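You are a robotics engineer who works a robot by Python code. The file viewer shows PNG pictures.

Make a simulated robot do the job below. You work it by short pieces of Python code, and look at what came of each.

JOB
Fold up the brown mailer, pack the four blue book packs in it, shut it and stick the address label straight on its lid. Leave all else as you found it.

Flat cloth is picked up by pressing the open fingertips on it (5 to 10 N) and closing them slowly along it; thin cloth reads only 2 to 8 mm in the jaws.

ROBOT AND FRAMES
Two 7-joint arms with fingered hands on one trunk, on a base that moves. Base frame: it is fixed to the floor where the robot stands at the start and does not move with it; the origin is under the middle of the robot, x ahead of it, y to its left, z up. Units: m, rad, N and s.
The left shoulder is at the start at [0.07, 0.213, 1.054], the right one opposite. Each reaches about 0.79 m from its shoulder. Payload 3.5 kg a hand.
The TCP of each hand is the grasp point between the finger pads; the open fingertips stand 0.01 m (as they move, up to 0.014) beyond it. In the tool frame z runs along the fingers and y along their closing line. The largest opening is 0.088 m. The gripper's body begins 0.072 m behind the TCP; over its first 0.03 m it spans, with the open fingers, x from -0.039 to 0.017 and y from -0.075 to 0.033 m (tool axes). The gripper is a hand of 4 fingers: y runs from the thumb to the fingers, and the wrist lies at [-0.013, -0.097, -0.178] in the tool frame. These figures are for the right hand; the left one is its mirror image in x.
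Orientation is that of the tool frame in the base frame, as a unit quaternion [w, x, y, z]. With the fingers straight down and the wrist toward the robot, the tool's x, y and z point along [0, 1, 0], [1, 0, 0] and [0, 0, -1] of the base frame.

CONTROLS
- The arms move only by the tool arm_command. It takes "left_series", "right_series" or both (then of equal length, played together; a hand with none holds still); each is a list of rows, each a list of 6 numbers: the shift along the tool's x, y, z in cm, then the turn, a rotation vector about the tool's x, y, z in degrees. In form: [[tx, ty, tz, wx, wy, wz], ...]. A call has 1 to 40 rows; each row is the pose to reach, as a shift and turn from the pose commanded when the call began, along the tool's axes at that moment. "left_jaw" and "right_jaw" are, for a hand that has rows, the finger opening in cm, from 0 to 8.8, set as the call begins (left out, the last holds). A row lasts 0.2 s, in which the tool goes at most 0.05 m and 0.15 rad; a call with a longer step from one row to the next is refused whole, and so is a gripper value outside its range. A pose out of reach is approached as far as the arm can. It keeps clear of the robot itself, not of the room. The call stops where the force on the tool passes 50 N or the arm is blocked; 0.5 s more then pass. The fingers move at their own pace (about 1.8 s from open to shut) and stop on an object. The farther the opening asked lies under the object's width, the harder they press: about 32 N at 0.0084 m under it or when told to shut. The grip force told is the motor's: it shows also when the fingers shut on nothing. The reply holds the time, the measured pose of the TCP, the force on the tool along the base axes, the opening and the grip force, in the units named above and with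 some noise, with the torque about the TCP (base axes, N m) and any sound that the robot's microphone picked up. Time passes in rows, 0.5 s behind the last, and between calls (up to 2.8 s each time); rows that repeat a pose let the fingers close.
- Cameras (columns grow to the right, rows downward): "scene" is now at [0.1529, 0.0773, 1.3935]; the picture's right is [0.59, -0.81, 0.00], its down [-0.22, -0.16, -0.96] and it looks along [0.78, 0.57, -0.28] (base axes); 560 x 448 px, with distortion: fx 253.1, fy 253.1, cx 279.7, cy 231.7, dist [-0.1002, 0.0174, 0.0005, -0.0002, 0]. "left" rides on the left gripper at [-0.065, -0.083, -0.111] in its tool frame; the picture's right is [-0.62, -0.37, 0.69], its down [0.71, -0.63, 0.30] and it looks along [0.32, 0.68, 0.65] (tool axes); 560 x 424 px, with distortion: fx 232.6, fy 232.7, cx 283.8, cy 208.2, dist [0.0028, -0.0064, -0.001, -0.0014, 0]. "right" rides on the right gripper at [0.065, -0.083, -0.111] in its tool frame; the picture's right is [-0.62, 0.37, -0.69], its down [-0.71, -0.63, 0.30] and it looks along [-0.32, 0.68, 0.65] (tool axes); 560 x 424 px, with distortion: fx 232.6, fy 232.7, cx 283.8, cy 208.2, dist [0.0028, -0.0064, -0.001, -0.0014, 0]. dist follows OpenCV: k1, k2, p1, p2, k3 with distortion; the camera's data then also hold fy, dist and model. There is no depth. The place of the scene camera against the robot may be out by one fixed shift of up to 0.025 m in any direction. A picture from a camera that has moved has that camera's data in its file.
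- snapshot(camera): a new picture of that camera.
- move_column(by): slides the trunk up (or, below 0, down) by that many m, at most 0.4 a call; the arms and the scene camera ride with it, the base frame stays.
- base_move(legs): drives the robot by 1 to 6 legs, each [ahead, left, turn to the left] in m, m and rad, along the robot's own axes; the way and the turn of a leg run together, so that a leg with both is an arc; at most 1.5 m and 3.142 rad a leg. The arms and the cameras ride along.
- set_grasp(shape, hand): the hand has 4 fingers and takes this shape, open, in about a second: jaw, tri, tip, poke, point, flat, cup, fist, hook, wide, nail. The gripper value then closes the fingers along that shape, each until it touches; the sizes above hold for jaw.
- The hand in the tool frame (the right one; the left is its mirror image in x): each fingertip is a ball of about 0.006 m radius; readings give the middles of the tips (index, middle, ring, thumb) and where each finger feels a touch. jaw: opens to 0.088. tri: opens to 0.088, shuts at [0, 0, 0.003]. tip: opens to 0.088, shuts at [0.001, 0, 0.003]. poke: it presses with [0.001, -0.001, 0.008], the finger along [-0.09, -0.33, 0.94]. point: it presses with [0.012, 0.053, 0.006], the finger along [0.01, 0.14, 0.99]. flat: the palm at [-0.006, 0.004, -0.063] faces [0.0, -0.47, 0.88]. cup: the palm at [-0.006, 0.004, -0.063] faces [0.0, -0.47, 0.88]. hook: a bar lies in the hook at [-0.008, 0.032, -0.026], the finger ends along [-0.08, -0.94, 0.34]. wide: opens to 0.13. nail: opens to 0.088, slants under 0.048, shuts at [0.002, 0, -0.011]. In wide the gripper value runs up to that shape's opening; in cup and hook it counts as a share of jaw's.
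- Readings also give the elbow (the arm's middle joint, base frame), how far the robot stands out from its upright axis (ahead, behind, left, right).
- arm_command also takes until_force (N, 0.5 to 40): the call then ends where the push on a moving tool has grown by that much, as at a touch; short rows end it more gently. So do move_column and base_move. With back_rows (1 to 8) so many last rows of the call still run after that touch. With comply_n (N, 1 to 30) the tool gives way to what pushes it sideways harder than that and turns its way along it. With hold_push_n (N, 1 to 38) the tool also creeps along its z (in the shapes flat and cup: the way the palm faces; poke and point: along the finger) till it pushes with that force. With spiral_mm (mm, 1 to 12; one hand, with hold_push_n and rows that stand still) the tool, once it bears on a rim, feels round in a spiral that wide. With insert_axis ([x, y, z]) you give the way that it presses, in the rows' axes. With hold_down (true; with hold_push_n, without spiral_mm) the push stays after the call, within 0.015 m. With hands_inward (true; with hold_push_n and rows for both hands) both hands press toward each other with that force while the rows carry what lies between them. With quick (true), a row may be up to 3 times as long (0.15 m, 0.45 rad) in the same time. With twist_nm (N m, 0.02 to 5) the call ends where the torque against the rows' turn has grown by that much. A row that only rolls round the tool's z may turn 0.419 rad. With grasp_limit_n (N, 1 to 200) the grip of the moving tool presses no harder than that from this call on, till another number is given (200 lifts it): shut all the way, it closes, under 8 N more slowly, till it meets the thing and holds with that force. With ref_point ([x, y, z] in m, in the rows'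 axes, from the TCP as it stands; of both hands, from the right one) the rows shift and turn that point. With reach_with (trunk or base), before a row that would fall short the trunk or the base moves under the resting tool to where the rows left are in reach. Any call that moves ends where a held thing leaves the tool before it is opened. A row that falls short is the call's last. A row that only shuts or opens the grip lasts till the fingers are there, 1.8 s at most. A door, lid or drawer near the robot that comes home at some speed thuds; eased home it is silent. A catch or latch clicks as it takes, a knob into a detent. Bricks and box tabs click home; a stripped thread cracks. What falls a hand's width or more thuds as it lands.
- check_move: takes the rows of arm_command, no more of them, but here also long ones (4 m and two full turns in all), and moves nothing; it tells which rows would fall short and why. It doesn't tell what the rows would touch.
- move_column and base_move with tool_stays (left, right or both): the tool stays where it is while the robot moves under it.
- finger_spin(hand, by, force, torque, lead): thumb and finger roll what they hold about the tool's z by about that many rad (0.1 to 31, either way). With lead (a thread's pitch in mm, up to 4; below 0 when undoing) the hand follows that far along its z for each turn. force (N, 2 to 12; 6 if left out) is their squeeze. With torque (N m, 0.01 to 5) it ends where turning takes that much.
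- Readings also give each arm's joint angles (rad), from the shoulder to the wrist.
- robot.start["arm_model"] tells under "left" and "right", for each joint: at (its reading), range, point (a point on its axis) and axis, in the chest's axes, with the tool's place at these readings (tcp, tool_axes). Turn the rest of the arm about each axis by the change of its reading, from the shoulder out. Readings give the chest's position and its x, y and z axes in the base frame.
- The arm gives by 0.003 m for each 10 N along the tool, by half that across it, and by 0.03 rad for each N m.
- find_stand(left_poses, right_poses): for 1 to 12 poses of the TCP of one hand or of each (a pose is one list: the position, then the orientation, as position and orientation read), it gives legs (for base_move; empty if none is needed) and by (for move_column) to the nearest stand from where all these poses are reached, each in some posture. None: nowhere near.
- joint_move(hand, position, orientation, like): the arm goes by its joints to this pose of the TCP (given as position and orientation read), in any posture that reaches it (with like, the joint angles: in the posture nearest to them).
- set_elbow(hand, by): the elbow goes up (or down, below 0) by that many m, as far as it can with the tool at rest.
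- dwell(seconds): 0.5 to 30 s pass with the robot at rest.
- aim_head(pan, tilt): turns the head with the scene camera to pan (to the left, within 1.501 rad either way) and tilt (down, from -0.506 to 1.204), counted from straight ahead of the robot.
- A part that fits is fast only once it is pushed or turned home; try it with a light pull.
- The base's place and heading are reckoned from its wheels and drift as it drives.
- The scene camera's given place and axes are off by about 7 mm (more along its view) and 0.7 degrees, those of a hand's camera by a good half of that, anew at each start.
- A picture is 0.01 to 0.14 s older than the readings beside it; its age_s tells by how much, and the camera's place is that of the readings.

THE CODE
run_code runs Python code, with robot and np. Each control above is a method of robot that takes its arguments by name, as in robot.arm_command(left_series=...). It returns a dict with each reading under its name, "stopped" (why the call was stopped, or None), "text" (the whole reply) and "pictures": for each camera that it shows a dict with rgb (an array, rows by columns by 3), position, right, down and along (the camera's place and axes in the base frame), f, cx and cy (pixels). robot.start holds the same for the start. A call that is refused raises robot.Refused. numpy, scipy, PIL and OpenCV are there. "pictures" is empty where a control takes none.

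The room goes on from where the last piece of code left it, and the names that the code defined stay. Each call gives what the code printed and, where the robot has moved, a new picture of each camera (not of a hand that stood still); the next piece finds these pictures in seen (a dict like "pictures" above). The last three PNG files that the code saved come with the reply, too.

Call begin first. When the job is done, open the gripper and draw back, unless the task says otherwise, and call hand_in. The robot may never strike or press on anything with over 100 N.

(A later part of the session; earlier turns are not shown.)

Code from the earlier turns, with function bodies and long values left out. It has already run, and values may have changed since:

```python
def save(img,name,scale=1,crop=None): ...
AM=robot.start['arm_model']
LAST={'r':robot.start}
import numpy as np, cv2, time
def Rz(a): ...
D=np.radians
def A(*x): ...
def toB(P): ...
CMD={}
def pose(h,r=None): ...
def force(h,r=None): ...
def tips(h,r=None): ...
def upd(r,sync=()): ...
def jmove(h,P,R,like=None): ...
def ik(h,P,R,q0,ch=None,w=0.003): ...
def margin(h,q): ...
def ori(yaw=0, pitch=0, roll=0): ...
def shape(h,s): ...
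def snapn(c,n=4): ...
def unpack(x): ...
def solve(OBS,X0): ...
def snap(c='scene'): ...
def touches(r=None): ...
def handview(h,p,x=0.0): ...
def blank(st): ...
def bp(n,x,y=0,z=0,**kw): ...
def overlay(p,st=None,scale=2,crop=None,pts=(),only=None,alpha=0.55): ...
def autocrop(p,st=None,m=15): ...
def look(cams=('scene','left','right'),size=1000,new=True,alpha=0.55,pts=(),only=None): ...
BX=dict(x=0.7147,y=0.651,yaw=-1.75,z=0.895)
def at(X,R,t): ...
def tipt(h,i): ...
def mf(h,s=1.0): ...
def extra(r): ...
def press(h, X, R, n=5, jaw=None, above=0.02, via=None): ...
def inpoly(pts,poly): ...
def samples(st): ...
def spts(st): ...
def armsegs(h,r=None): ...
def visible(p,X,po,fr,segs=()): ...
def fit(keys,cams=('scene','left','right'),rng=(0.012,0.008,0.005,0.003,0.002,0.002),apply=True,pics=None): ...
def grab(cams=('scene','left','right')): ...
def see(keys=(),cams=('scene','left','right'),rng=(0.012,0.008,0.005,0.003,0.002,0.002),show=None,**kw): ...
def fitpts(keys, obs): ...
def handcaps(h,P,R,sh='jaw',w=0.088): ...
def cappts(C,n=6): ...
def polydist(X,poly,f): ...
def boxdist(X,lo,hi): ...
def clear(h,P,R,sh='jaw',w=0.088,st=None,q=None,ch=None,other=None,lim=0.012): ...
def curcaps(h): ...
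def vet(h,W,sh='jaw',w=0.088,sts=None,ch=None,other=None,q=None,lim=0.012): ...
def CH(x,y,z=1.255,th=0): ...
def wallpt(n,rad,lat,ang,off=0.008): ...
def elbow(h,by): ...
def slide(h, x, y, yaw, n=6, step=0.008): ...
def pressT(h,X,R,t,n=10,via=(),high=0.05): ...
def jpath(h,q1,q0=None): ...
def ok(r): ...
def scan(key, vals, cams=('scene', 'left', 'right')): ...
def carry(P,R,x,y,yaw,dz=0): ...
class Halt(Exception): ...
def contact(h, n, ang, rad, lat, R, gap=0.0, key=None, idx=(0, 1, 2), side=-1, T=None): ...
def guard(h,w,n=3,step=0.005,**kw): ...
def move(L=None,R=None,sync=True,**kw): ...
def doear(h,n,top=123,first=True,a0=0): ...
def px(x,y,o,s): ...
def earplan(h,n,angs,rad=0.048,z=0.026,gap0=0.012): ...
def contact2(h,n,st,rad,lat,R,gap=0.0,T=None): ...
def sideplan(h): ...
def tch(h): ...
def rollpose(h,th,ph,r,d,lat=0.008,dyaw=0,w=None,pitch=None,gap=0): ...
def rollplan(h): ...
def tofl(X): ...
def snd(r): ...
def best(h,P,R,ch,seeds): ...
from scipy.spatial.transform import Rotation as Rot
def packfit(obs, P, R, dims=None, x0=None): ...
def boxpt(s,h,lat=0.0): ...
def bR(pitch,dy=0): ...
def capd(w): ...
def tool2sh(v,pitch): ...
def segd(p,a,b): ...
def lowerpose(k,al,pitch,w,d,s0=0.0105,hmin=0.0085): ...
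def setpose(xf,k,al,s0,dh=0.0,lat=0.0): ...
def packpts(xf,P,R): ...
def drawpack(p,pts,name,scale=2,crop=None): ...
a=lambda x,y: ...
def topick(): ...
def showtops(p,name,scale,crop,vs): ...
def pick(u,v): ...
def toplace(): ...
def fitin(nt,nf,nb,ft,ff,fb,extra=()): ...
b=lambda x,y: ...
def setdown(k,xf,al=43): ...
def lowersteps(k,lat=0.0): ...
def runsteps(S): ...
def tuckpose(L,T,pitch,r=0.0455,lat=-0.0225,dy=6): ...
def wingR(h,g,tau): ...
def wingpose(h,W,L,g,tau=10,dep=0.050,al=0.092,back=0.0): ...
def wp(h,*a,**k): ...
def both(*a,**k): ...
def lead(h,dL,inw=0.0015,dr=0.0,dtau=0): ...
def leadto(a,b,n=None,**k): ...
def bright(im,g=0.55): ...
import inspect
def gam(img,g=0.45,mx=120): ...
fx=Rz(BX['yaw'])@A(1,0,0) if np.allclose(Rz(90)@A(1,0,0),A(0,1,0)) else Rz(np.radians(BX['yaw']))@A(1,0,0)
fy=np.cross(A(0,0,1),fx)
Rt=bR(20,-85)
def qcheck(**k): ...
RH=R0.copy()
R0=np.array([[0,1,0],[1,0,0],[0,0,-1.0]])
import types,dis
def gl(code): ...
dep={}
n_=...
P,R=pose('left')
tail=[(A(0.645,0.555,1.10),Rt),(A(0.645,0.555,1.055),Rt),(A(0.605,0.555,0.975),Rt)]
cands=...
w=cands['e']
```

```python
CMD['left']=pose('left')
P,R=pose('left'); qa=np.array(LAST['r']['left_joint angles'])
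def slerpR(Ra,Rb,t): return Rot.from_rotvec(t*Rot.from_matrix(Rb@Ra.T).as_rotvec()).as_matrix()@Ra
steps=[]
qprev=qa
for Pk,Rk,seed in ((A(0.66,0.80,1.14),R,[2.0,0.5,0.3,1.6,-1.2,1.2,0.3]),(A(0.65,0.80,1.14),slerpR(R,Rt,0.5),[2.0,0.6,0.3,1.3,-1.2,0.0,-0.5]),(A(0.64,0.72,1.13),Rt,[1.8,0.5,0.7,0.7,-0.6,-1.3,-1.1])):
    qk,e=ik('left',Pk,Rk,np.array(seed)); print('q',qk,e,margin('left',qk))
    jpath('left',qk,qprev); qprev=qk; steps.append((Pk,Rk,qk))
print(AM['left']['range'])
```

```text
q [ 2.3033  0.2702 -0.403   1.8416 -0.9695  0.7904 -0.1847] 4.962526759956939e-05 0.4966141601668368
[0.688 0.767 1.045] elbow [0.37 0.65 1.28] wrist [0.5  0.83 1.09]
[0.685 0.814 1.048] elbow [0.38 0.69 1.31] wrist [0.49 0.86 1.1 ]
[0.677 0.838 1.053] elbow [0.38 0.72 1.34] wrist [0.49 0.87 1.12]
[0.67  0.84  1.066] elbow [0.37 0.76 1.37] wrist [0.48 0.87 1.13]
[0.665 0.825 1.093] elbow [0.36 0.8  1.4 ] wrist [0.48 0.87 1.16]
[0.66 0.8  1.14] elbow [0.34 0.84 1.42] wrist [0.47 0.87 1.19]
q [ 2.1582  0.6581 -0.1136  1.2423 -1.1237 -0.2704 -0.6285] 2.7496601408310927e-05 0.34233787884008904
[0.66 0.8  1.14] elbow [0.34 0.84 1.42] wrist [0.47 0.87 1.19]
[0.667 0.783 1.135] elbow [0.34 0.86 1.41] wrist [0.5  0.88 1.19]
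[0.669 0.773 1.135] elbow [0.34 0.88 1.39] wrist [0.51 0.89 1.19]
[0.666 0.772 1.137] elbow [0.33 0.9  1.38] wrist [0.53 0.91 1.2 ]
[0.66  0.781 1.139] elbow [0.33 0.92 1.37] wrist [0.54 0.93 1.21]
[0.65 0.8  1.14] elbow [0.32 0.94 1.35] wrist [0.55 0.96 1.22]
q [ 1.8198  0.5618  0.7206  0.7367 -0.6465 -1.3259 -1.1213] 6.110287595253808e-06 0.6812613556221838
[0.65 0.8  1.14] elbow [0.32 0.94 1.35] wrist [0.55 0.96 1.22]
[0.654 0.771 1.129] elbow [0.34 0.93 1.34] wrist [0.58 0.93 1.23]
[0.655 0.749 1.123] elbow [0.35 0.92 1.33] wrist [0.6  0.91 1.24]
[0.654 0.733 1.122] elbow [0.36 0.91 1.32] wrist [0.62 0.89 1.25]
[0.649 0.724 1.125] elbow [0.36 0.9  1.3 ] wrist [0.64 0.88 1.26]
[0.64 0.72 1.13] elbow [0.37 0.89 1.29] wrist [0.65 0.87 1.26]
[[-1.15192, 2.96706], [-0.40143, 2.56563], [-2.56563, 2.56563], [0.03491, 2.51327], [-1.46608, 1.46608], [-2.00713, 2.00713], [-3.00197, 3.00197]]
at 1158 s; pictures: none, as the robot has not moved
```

```python
for Pk,Rk,qk in steps:
    r=jmove('left',Pk,Rk,like=[float(x) for x in qk])
    print('right',pose('right')[0],force('right'), 'elbow',toB(LAST['r']['left_elbow']))
r=shape('left','poke')
print(LAST['r']['left_fingertips'], LAST['r']['left_grip_width'], toB(LAST['r']['left_elbow']))
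print(tips('left'), force('right'))
```

```text
L [0.6605 0.7997 1.1407] F [-0.3  0.1  1.3] w 0.0233 gf 0.0 err [ 0.5 -0.3  0.7] 0.2deg q [ 2.32  0.28 -0.39  1.86 -0.95  0.79 -0.19]
   {'right_touch': [[0.0073, 0.0011, 0.0053], [-0.0069, 0.0013, 0.0066], None, [-0.0011, -0.0038, 0.0015]], 'stops so far': 1}
right [0.6067 0.4151 1.0018] [ 1.0557 -1.0467  1.8   ] elbow [0.3304 0.8472 1.4193]
L [0.6509 0.7994 1.1397] F [-0.6 -0.5  0.2] w 0.0233 gf 0.0 err [ 0.9 -0.6 -0.3] 0.2deg q [ 2.17  0.64 -0.13  1.26 -1.13 -0.26 -0.63]
   {'right_touch': [[0.0076, 0.0014, 0.0048], [-0.0046, 0.0008, 0.0057], None, [0.001, -0.003, 0.0007]], 'stops so far': 1}
right [0.607  0.4156 1.0017] [-0.1158 -0.7187  0.8   ] elbow [0.3194 0.9357 1.3574]
L [0.6412 0.7202 1.1304] F [-0.   0.4  0.3] w 0.0233 gf 0.1 err [1.2 0.2 0.4] 0.4deg q [ 1.82  0.56  0.72  0.74 -0.66 -1.32 -1.11]
   {'right_touch': [[0.008, 0.0009, 0.0049], [-0.0056, 0.0017, 0.0058], None, [0.0019, -0.0032, 0.0006]], 'stops so far': 1}
right [0.607  0.4155 1.0018] [-0.6363 -1.3584  2.1   ] elbow [0.3643 0.8958 1.295 ]
[[-0.0026, 0.0023, 0.0029], [0.0068, -0.0032, -0.0373], [0.0216, -0.0062, -0.0437], [-0.0075, 0.0008, -0.034]] 0.0002 [0.3666 0.8913 1.2934]
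[[0.6391 0.7169 1.1285]
 [0.6484 0.7361 1.1643]
 [0.6632 0.7411 1.1693]
 [0.6341 0.7311 1.1626]] [-0.3565 -0.0539  2.3   ]
at 1166 s; pictures: scene, left
```

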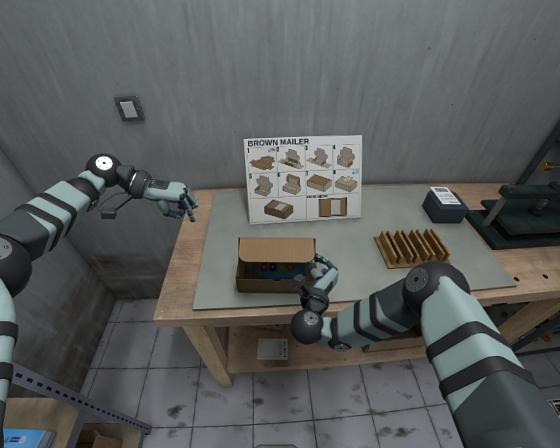

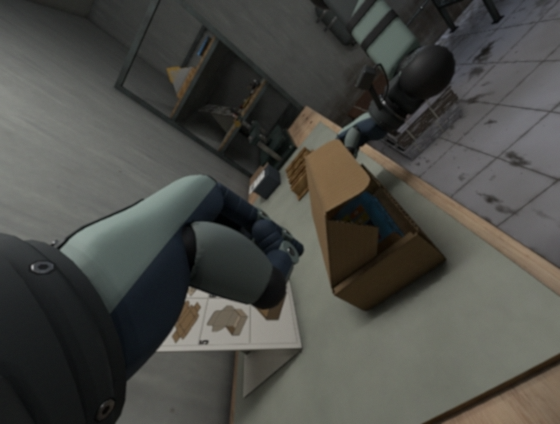

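```python
old=dict(BX)
see(['x','y','yaw','L','T'])
print({k:round(float(BX[k]),4) for k in ('x','y','yaw','B','L','T','F','Wa','Wb')})
pl=snapn('left'); save(gam(pl['rgb'],0.6,160),'l.png',5,(280,120,470,320))
```

```text
fit {'x': 0.6439, 'y': 0.5164, 'yaw': 175.1, 'L': 45.5, 'T': 68.8}
a scene crop (219, 222, 331, 308) scale 6
b left crop (289, 125, 463, 325) scale 5
c right crop (0, 160, 390, 424) scale 2
{'x': 0.6439, 'y': 0.5164, 'yaw': 175.0611, 'B': 86.2809, 'L': 45.4807, 'T': 68.824, 'F': 87.0, 'Wa': 88.0, 'Wb': 88.0}
at 1166 s; pictures: b.png, c.png, l.png
```

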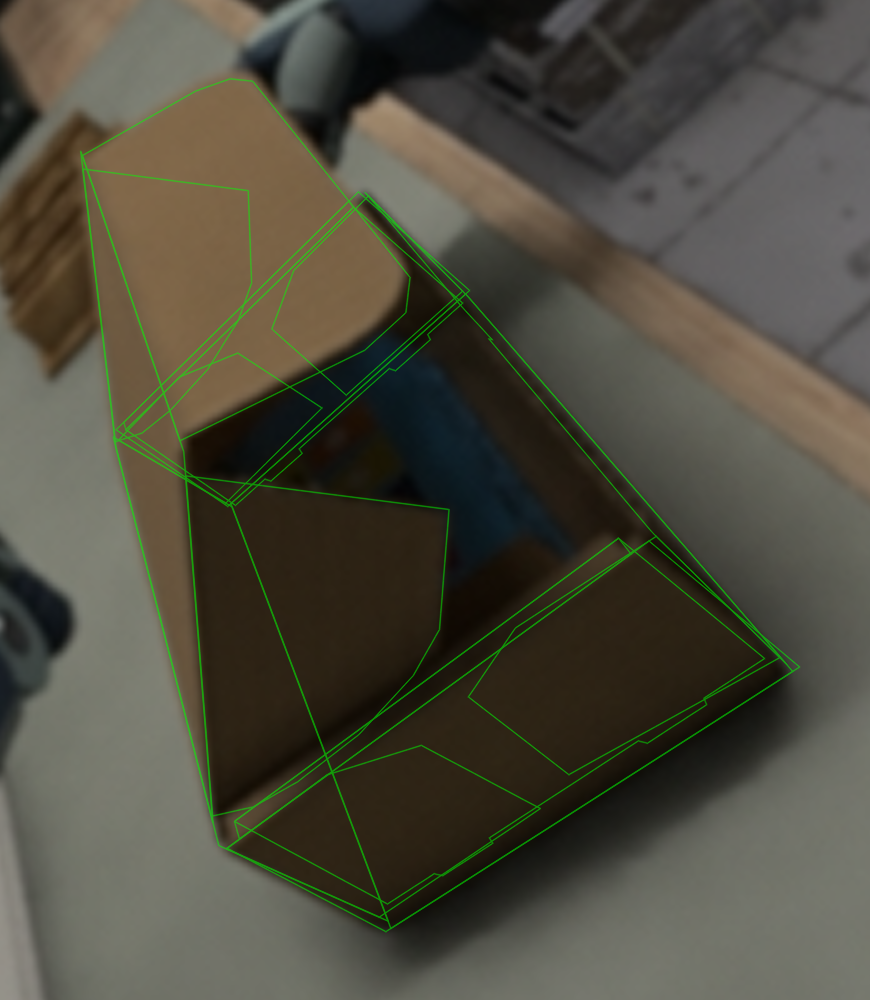

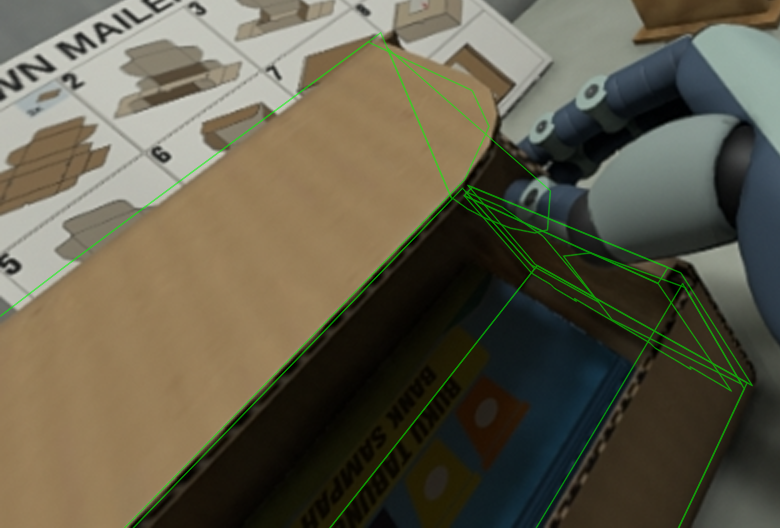

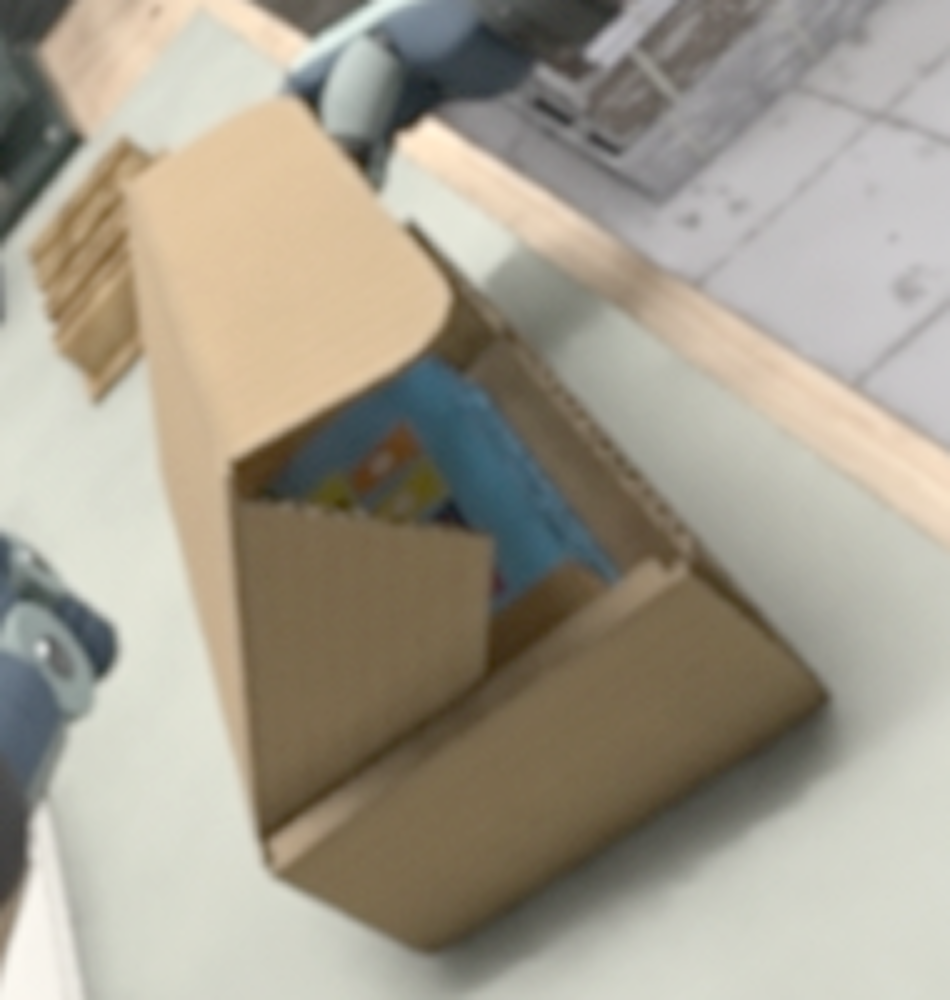

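```python
TIPL=A(-0.0026,0.0023,0.0029)
RL=bR(20,-88)
def lidtip(L,s=0.106,lat=0.04,gap=0.0,R=None):
    return at(bp('L',s,lat,-0.008-gap,L=L),RL if R is None else R,TIPL)
L0=BX['L']
w=[(lidtip(L0,gap=0.03)[0]+A(0,0,0.05),RL),lidtip(L0,gap=0.03),lidtip(L0,gap=0.008)]
print(qcheck(L=w)); print([x[0] for x in w])
r=move(L=w,hold=2)
r=move(L=[lidtip(L0,gap=-0.004)],step=0.001,until_force=1.5,sync=False)
print(r['stopped'], r.get('left_touch'), force('left'), force('right'))
tipc=pose('left')[0]+pose('left')[1]@TIPL
n_=bp('L',0.1,0,-1)-bp('L',0.1,0,0); print('gap',(tipc-bp('L',0.1,0,-0.008))@n_)
```

```text
left hand would fall short: row 1, 2 (row 1: the arm is stretched; short by 0.022 m and 0.0 rad; another posture of the arm reaches the last pose; with reach_with the robot looks for a place from whic
[array([0.6808, 0.5567, 1.1222]), array([0.6808, 0.5567, 1.0722]), array([0.6645, 0.5581, 1.0575])]
OFF TARGET left (np.float64(0.07035248471954919), np.float64(0.012306201490661705))
L [0.6754 0.5811 1.1231] F [-0.5 -0.9  0.3] w 0.0002 gf 0.1 err [0. 0. 0.] 0.0deg q [ 1.63  0.12  0.97  0.26 -0.13 -1.42 -1.45]
   {'left hand out of reach, approached as far as the arm can': 'row 6 (row 6: the arm is stretched; short by 0.028 m and 0.017 rad)', 'right_touch': [[0.0066, 0.0003, 0.005], [-0.0051, -0.0002, 0.0061], None, [0.0006, -0.0039, 0.0009]], 'stops so far': 1}
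L [0.6754 0.5811 1.1231] F [-0.5 -0.9  0.3] w 0.0002 gf 0.1 err [0. 0. 0.] 0.0deg q [ 1.63  0.12  0.97  0.26 -0.13 -1.42 -1.45]
R [0.6074 0.4153 0.9999] F [ 0.9 -0.5  1.7] w 0.0001 gf 11.1 err [0.  0.4 1.2] 0.2deg q [ 1.47  0.16  0.53  1.57 -1.22  1.75 -0.25]
   {'left hand out of reach, approached as far as the arm can': 'row 6 (row 6: the arm is stretched; short by 0.028 m and 0.017 rad)', 'right_touch': [[0.0066, 0.0003, 0.005], [-0.0051, -0.0002, 0.0061], None, [0.0006, -0.0039, 0.0009]], 'stops so far': 1}
Traceback (most recent call last):
  File "code172", line 8, in <module>
    r=move(L=w,hold=2)
  File "code66", line 4, in move
    r=_move2(L=L,R=R,**kw)
  File "code48", line 7, in move
    rep(r); raise Halt(str(r['stopped'])+str([v for k,v in r.items() if 'out of reach' in k]))
            ^^^^^^^^^^^^^^^^^^^^^^^^^^^^^^^^^^^^^^^^^^^^^^^^^^^^^^^^^^^^^^^^^^^^^^^^^^^^^^^^^^
Halt: None['row 6 (row 6: the arm is stretched; short by 0.028 m and 0.017 rad)']
at 1168 s; pictures: scene, left
```

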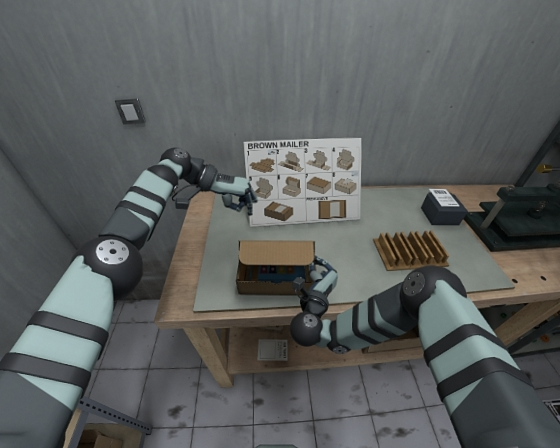

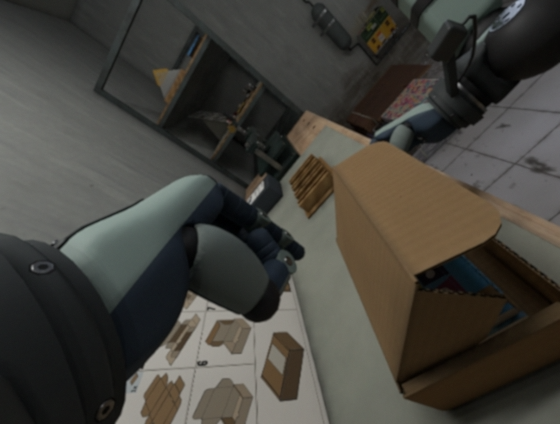

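```python
def go(L=None,R=None,**kw):
    t=qcheck(**{k:v for k,v in (('L',L),('R',R)) if v is not None})
    if not t.startswith('every'): raise Halt('check: '+t)
    return move(L=L,R=R,**kw)
CMD['left']=pose('left')
RL=bR(20,-68)
w=[(lidtip(L0,gap=0.02)[0]+A(0,0,0.04),RL),lidtip(L0,gap=0.02),lidtip(L0,gap=0.008)]
vet('left',w+[lidtip(L0)],'poke',w=0.0)
r=go(L=w,hold=2)
r=move(L=[lidtip(L0,gap=-0.004)],step=0.001,until_force=1.5,sync=False)
print(r['stopped'], r.get('left_touch'), force('left'), force('right'))
tipc=pose('left')[0]+pose('left')[1]@TIPL
n_=bp('L',0.1,0,-1)-bp('L',0.1,0,0); print('gap',(tipc-bp('L',0.1,0,-0.008))@n_)
```

```text
0 [0.672 0.558 1.106] ok [ 1.8  0.4  0.9  1.  -0.  -0.7 -1.4] m0.78 {}
1 [0.672 0.558 1.066] ok [ 1.8  0.4  0.9  1.  -0.  -0.7 -1.4] m0.77 {}
2 [0.663 0.559 1.058] ok [ 1.8  0.4  0.9  1.1 -0.  -0.6 -1.4] m0.79 {'th0|L': 8, 'idxT|L': 8, 'th0|T': 8, 'th1|L': 9, 'thT|L': 11, 'th1|T': 11}
3 [0.657 0.559 1.052] ok [ 1.8  0.4  0.9  1.1 -0.1 -0.6 -1.4] m0.81 {'th0|L': 0, 'idxT|L': 0, 'th0|T': 0, 'th1|L': 1, 'thT|L': 3, 'th1|T': 3}
L [0.662  0.5615 1.0573] F [-0.2  0.4 -0.2] w 0.0002 gf 0.1 err [-1.3  2.7 -0.2] 0.2deg q [ 1.85  0.3   0.57  1.07 -0.41 -0.57 -1.13]
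   {'right_touch': [[0.0069, 0.0007, 0.005], [-0.0054, 0.0011, 0.0058], None, [0.0002, -0.0038, 0.001]], 'stops so far': 1}
L [0.6538 0.5612 1.0507] F [0.9 0.6 1.5] w 0.0002 gf 0.0 err [-0.6  1.6  1.2] 0.2deg q [ 1.86  0.31  0.56  1.12 -0.42 -0.53 -1.15]
   {'left_touch': [[-0.0038, 0.0017, 0.0062], None, None, None], 'right_touch': [[0.0076, 0.0009, 0.0048], [-0.0059, 0.0015, 0.0059], None, [-0.0006, -0.0041, 0.0012]], 'stops so far': 1}
None [[-0.0038, 0.0017, 0.0062], None, None, None] [0.9251 0.5605 1.5   ] [-0.5066  0.5686  0.6   ]
gap -0.003762261586328442
at 1173 s; pictures: scene, left
```

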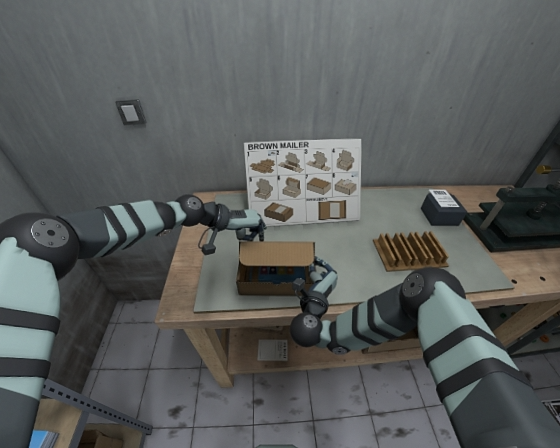

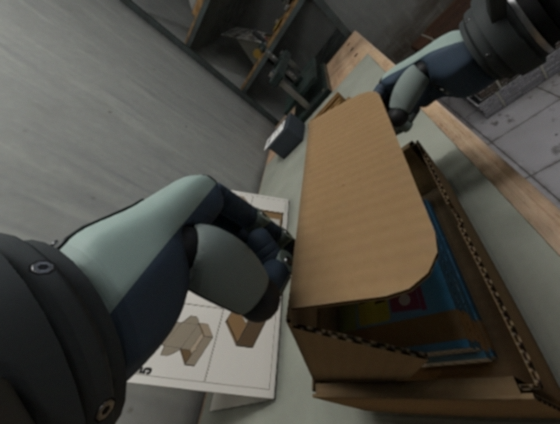

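```python
CMD['right']=pose('right')
r=move(R=[CMD['right']],rj=2.2,hold=6,sync=False)
print(r.get('right_touch'), r['right_mean force'], r['left_mean force'] if 'left_mean force' in r else force('left'))
pr2=snapn('right'); save(gam(pr2['rgb']),'r.png',5,(180,190,380,370))
print('front wall', np.round([tofl(x) for x in blank(BX)[0]['F']],4).tolist())
for L_ in (55,58,61,64,67,70,75,80,85,90,93.7):
    print(L_, [np.round(tofl(bp('T',0.0635,0,0,L=L_,T=T_))[[0,2]]*1000,1).tolist() for T_ in (68,90,96,100,104,108)])
```

```text
R [0.6066 0.4146 1.0009] F [ 0.   0.3 -0.7] w 0.0231 gf 0.1 err [-0.7 -0.7  1.1] 0.4deg q [ 1.46  0.16  0.52  1.57 -1.22  1.75 -0.24]
   {'left_touch': [[-0.0074, -0.0101, 0.0021], None, None, None], 'stops so far': 1}
None [-0.07, -0.09, 0.05] [1.39, -0.03, 0.87]
front wall [[0.0685, -0.1055, 0.0], [0.0722, -0.1055, 0.0699], [0.0722, -0.011, 0.0699], [0.0716, -0.0, 0.0599], [0.0722, 0.011, 0.0699], [0.0722, 0.1055, 0.0699], [0.0685, 0.1055, 0.0]]
55 [[88.4, 124.9], [72.7, 106.4], [67.3, 102.5], [63.5, 100.2], [59.6, 98.2], [55.5, 96.5]]
58 [[91.0, 116.3], [74.4, 98.7], [68.8, 95.1], [64.9, 93.0], [60.8, 91.3], [56.6, 89.8]]
61 [[93.2, 107.7], [75.6, 90.9], [69.9, 87.6], [65.8, 85.8], [61.7, 84.2], [57.4, 82.9]]
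64 [[94.9, 98.9], [76.5, 83.1], [70.5, 80.1], [66.4, 78.5], [62.2, 77.1], [57.9, 76.1]]
67 [[96.1, 90.1], [76.9, 75.3], [70.8, 72.6], [66.6, 71.2], [62.4, 70.1], [58.0, 69.2]]
70 [[96.9, 81.2], [76.9, 67.4], [70.7, 65.1], [66.5, 63.9], [62.1, 63.0], [57.7, 62.4]]
75 [[97.1, 66.4], [76.1, 54.4], [69.7, 52.6], [65.3, 51.7], [60.9, 51.2], [56.5, 51.0]]
80 [[96.1, 51.5], [74.1, 41.4], [67.5, 40.2], [63.1, 39.7], [58.7, 39.6], [54.3, 39.8]]
85 [[93.8, 36.9], [70.9, 28.7], [64.3, 28.0], [59.9, 28.0], [55.5, 28.2], [51.1, 28.8]]
90 [[90.2, 22.5], [66.7, 16.3], [60.1, 16.2], [55.7, 16.6], [51.3, 17.2], [46.9, 18.1]]
93.7 [[86.7, 12.0], [62.9, 7.4], [56.3, 7.7], [51.9, 8.4], [47.6, 9.3], [43.3, 10.5]]
at 1177 s; pictures: scene, right, r.png
```

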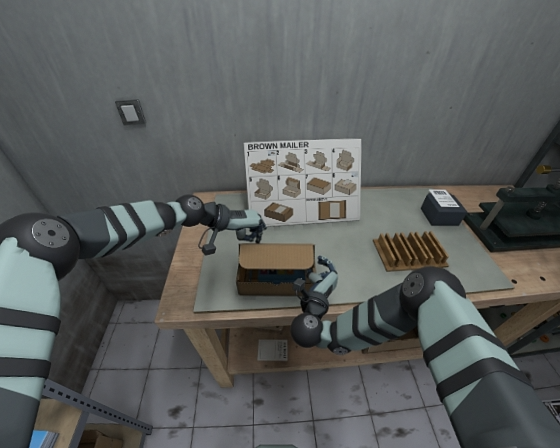

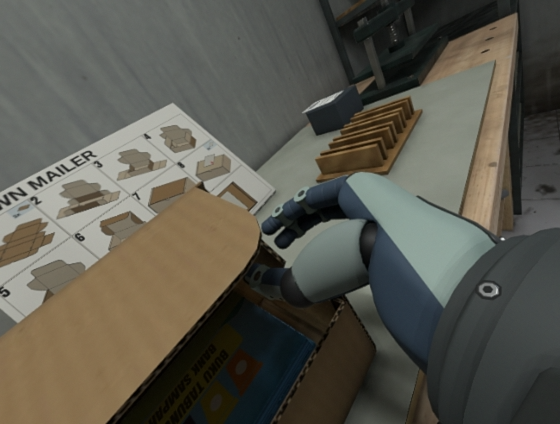

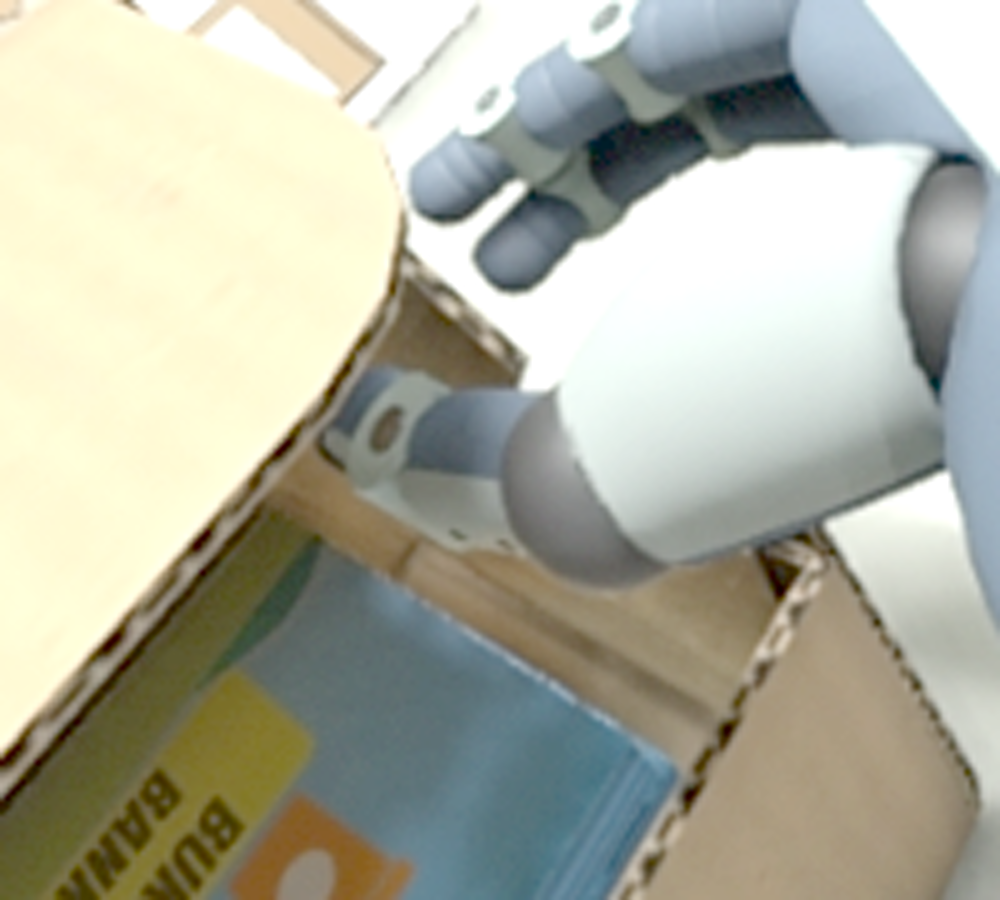

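```python
P,R=pose('right'); RHR=R.copy()
w=[(P+0.035*fx+0.002*fy+A(0,0,0.002),R),(P+0.06*fx+0.03*fy+A(0,0,0.008),R),(P+0.065*fx+0.06*fy+A(0,0,0.02),R)]
vet('right',w,'tri',w=0.022)
r=go(R=w[:2],step=0.01,until_force=4); print(r['stopped'])
if not r['stopped']:
    go(R=w[2:],hold=1)
    r=move(L=[lidtip(L_) for L_ in (49,51,53,55,57,59)],step=0.004,hold=2,until_force=6,sync=False); print(r['stopped'],r['left_mean force'] if 'left_mean force' in r else '')
    BX['L']=59
    see(['x','y','yaw','L','T'])
```

```text
0 [0.572 0.416 1.003] ok [ 1.6  0.1  0.3  1.7 -1.2  1.9 -0. ] m0.10 {}
1 [0.544 0.39  1.009] ok [ 1.7  0.   0.2  1.9 -1.2  2.   0.2] m0.04 {}
2 [0.537 0.36  1.021] ok [ 1.7  0.   0.1  2.  -1.2  1.9  0.3] m0.07 {}
R [0.5447 0.3902 1.0088] F [ 0.2 -0.6  0.7] w 0.0231 gf 0.1 err [ 0.4  0.5 -0.1] 0.4deg q [ 1.68  0.05  0.22  1.93 -1.1   1.94  0.21]
   {'left_touch': [[-0.0051, -0.0016, 0.0049], None, None, None], 'stops so far': 1}
None
R [0.5364 0.3605 1.0222] F [ 0.7  0.3 -0.4] w 0.0231 gf 0.1 err [-0.5  0.3  1.3] 0.4deg q [ 1.76  0.06  0.11  2.02 -1.1   1.91  0.3 ]
   {'left_touch': [[-0.0051, -0.0018, 0.0039], None, None, None], 'stops so far': 1}
L [0.638  0.5605 1.0358] F [ 0.  -0.1  2.4] w 0.0002 gf 0.0 err [-1.5 -0.4  1.1] 0.2deg q [ 1.88  0.32  0.52  1.22 -0.43 -0.45 -1.16]
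   {'left_touch': [[-0.0037, -0.0004, 0.0065], None, None, None], 'stops so far': 1}
None [0.74, 0.75, 2.21]
fit {'x': 0.643, 'y': 0.5141, 'yaw': 175.6, 'L': 57.3, 'T': 63.4}
a scene crop (221, 227, 331, 310) scale 6
b left crop (271, 83, 554, 424) scale 3
c right crop (0, 264, 300, 424) scale 3
at 1183 s; pictures: scene, right, left, a.png, b.png, c.png
```

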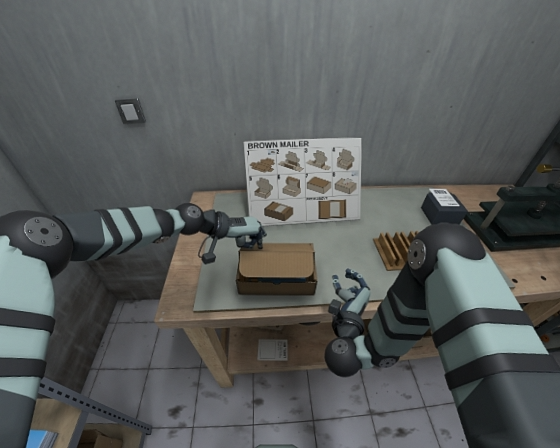

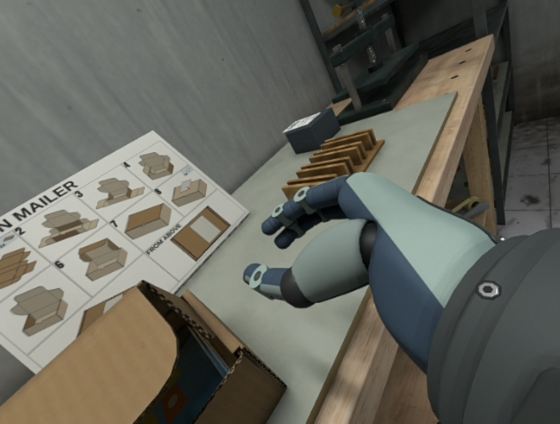

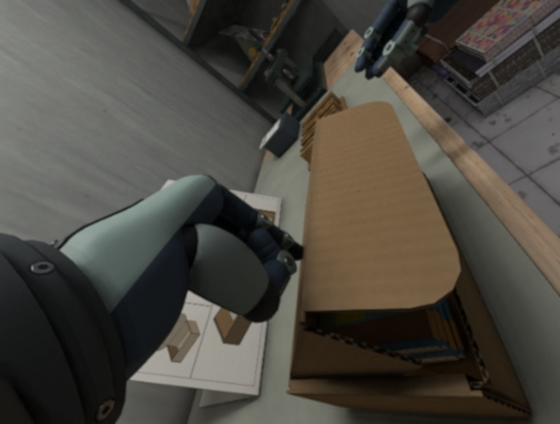

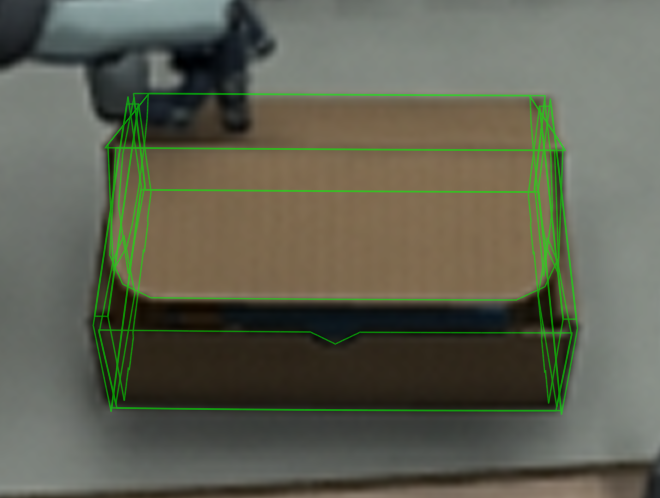

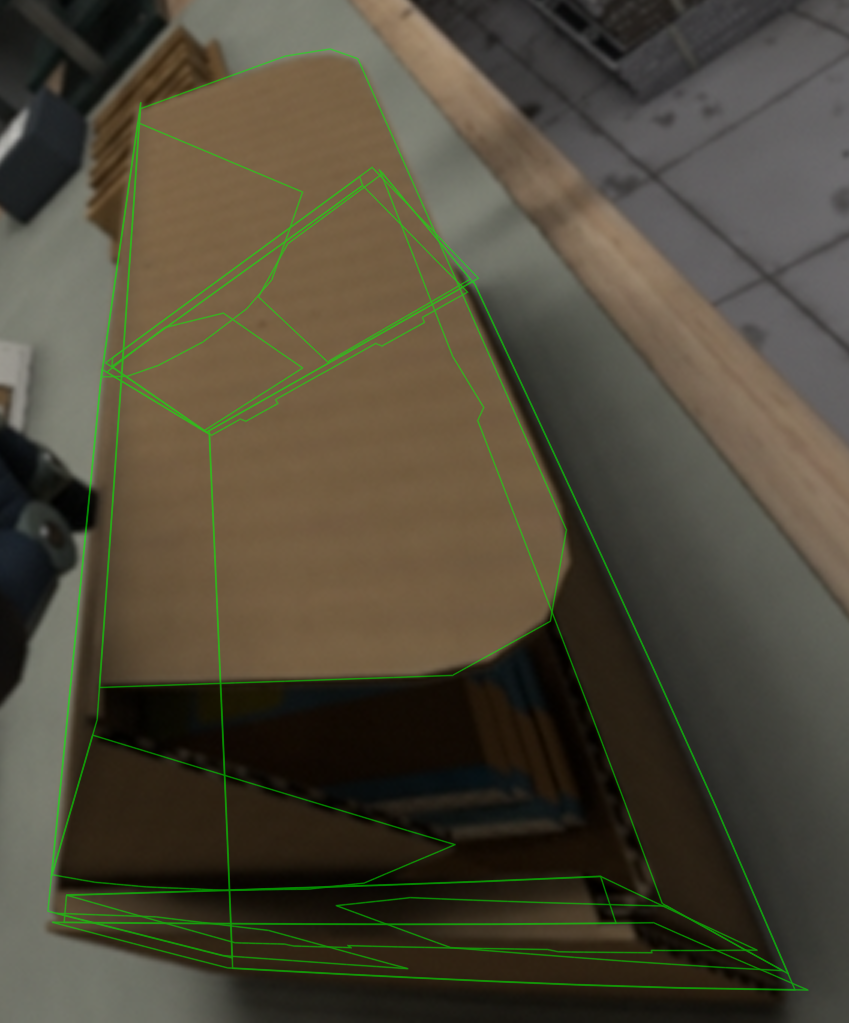

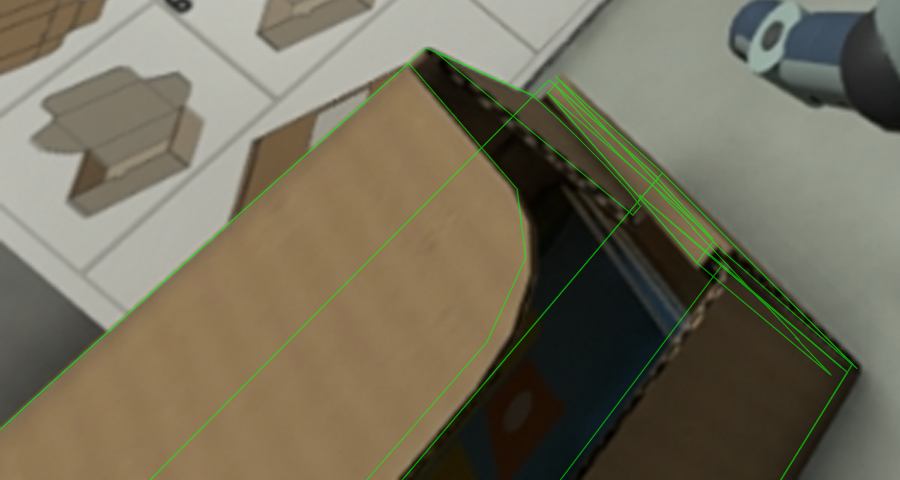

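```python
r=shape('right','poke'); print(LAST['r']['right_fingertips'])
TIPR=np.array(LAST['r']['right_fingertips'][0])
def tucktip(L,T,R,r=0.046,lat=-0.01,gap=0.0):
    return at(bp('T',r,lat,-0.008-gap,L=L,T=T),R,TIPR)
print(tofl(bp('T',0.046,-0.01,0)))
qn=np.array(LAST['r']['right_joint angles'])
for g in (50,60,72):
  for tau in (15,25,35):
    for ro in (0,20,40):
        R=wingR('right',g,tau)@Rz(D(ro))
        ms=[]; q=qn
        for (L_,T_,gp) in ((58,64,0.02),(60,100,0),(70,102,0)):
            q,e=ik('right',*tucktip(L_,T_,R,gap=gp),q); ms.append(margin('right',q) if e<1e-3 else -1)
        fd=R@A(-0.09,-0.33,0.94)
        print(g,tau,ro,np.round(ms,2),np.round(q,1),'finger',np.round(Rz(-D(BX['yaw']))@fd,2))
```

```text
[[0.0007, 0.0062, 0.0053], [-0.0071, -0.0027, -0.0375], [-0.021, -0.0069, -0.0429], [0.0095, 0.0013, -0.0323]]
[0.0773 0.01   0.1308]
50 15 0 [0.34 0.47 0.47] [ 1.5  0.1  0.5  1.7 -1.   1.5 -0.1] finger [-0.47 -0.82 -0.33]
50 15 20 [0.35 0.54 0.51] [ 1.1  0.4  1.1  1.8 -1.   1.3 -0.4] finger [-0.48 -0.85 -0.22]
50 15 40 [0.02 0.55 0.52] [ 0.5  0.3  2.   1.8 -0.8  1.2 -0.9] finger [-0.52 -0.85 -0.1 ]
50 25 0 [0.38 0.54 0.51] [ 1.3  0.3  0.9  1.8 -1.   1.4 -0.6] finger [-0.41 -0.78 -0.48]
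50 25 20 [0.03 0.3  0.34] [ 0.9  0.3  1.6  1.8 -1.1  1.4 -1.1] finger [-0.44 -0.82 -0.37]
50 25 40 [0.02 0.14 0.23] [ 0.6  0.2  2.   1.8 -1.2  1.5 -1.3] finger [-0.5  -0.82 -0.27]
50 35 0 [0.31 0.44 0.43] [ 1.1  0.4  1.3  1.8 -1.   1.4 -1.2] finger [-0.34 -0.71 -0.61]
50 35 20 [0.02 0.02 0.05] [ 0.9  0.2  1.6  1.7 -1.4  1.6 -1.5] finger [-0.38 -0.77 -0.52]
50 35 40 [0.02 0.22 0.3 ] [ 0.8  0.2  1.9  1.7 -1.1  1.7 -1.2] finger [-0.45 -0.79 -0.42]
60 15 0 [0.11 0.26 0.27] [ 1.4  0.   0.6  1.6 -1.1  1.7 -0.2] finger [-0.6  -0.73 -0.33]
60 15 20 [0.14 0.21 0.21] [ 1.2  0.2  0.9  1.7 -1.3  1.6 -0.5] finger [-0.62 -0.75 -0.22]
60 15 40 [0.02 0.13 0.18] [ 0.9  0.3  1.5  1.7 -1.3  1.5 -0.7] finger [-0.66 -0.74 -0.1 ]
60 25 0 [0.12 0.29 0.32] [ 1.4  0.1  0.8  1.7 -1.1  1.7 -0.6] finger [-0.54 -0.69 -0.48]
60 25 20 [0.03 0.05 0.04] [ 1.2  0.2  1.1  1.6 -1.4  1.7 -0.9] finger [-0.58 -0.73 -0.37]
60 25 40 [0.02 0.17 0.16] [ 0.9  0.2  1.6  1.7 -1.3  1.7 -0.9] finger [-0.63 -0.73 -0.27]
60 35 0 [0.06 0.23 0.23] [ 1.2  0.2  1.   1.7 -1.2  1.7 -1. ] finger [-0.46 -0.64 -0.61]
60 35 20 [0.02 0.2  0.25] [ 1.   0.2  1.5  1.7 -1.   1.8 -0.8] finger [-0.51 -0.69 -0.52]
60 35 40 [-1.    0.18  0.24] [ 0.7  0.2  2.1  1.7 -0.3  1.8 -0.4] finger [-0.58 -0.7  -0.42]
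72 15 0 [-1.    0.13  0.15] [ 1.3  0.1  1.   1.6 -0.2  1.9  0.3] finger [-0.74 -0.59 -0.33]
72 15 20 [0.02 0.17 0.2 ] [ 1.2  0.2  1.1  1.6 -0.6  1.8  0.1] finger [-0.77 -0.61 -0.22]
72 15 40 [0.02 0.2  0.26] [ 1.1  0.2  1.3  1.6 -1.   1.8 -0.2] finger [-0.8  -0.59 -0.1 ]
72 25 0 [-1.    0.15  0.17] [ 1.2  0.2  1.2  1.7 -0.2  1.8 -0. ] finger [-0.67 -0.57 -0.48]
72 25 20 [-1.    0.16  0.19] [ 1.   0.2  1.5  1.7 -0.2  1.8  0. ] finger [-0.72 -0.59 -0.37]
72 25 40 [-1.    0.17  0.22] [ 0.9  0.2  1.8  1.7 -0.3  1.8  0. ] finger [-0.77 -0.58 -0.27]
72 35 0 [-1.    0.13  0.17] [ 1.1  0.2  1.5  1.7 -0.1  1.8 -0.2] finger [-0.58 -0.54 -0.61]
72 35 20 [-1.    0.1   0.14] [ 0.9  0.2  1.8  1.6 -0.1  1.9 -0.1] finger [-0.64 -0.57 -0.52]
72 35 40 [-1.    0.07  0.12] [ 0.8  0.1  2.1  1.6 -0.   1.9 -0.1] finger [-0.71 -0.56 -0.42]
at 1185 s; pictures: scene, right
```

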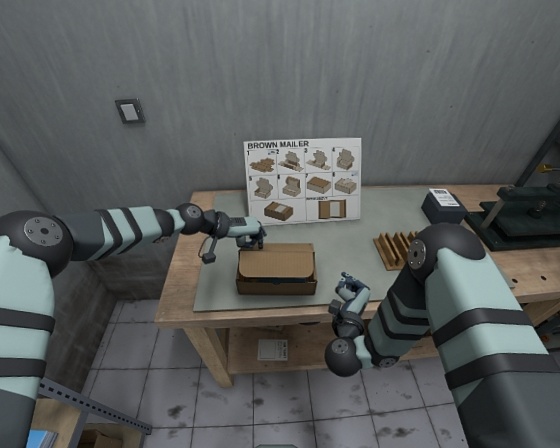

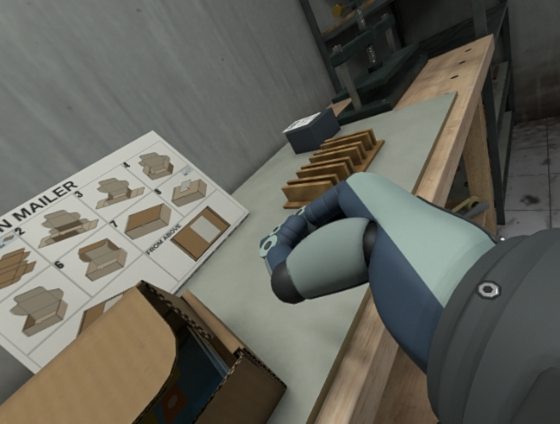

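```python
r=upd(robot.dwell(seconds=0.5)); print(r['right_fingertips'])
TIPR=np.array(r['right_fingertips'][0])
RT=wingR('right',60,22)
BX['L']=57.8; BX['T']=65
w=[(tucktip(58,64,RT,lat=-0.02,gap=0.03)[0]+0.03*fy,RT),tucktip(58,64,RT,lat=-0.02,gap=0.008)]
path=[tucktip(58,T_,RT,lat=-0.02) for T_ in range(64,101,4)]
print(qcheck(R=w+path+[tucktip(70,102,RT,lat=-0.02)]))
vet('right',w,'poke',w=0.0)
r=go(R=w,hold=2)
r=move(R=path[:5],step=0.004,hold=2,until_force=8,sync=False); print(r['stopped'],r['right_mean force'] if 'right_mean force' in r else '',force('left'))
BX['T']=80
see(['x','y','yaw','L','T'])
```

```text
[[0.002, 0.0014, 0.0035], [-0.0073, -0.0027, -0.039], [-0.0216, -0.0058, -0.0463], [0.005, -0.0029, -0.0351]]
every row is in reach
0 [0.539 0.471 1.056] ok [ 1.7  0.2  0.6  2.1 -1.2  1.8 -0.4] m0.17 {}
1 [0.552 0.5   1.037] ok [ 1.6  0.1  0.7  1.9 -1.2  1.8 -0.5] m0.18 {'idxT|T': 12}
R [0.5516 0.5003 1.0385] F [ 0.6  0.2 -0.4] w 0.0001 gf 0.0 err [-0.6  0.   1.5] 0.4deg q [ 1.61  0.14  0.67  1.93 -1.14  1.82 -0.44]
   {'left_touch': [[-0.0035, -0.0021, 0.0061], None, None, None], 'stops so far': 1}
R [0.562  0.5005 1.0177] F [-0.1  0.5  0.9] w 0.0001 gf 0.0 err [ 0.3  1.  -0.6] 0.4deg q [ 1.53  0.15  0.7   1.84 -1.14  1.76 -0.46]
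   {'right_touch': [[-0.0035, 0.0021, 0.0073], None, None, None], 'stops so far': 1}
None [-0.98, -0.33, 0.87] [ 0.0906 -0.0424  0.3   ]
fit {'x': 0.6435, 'y': 0.5153, 'yaw': 175.9, 'L': 58.4, 'T': 74.7}
a scene crop (220, 227, 331, 310) scale 6
b left crop (270, 97, 555, 424) scale 3
c right crop (34, 138, 374, 424) scale 3
at 1190 s; pictures: scene, right, a.png, b.png, c.png
```

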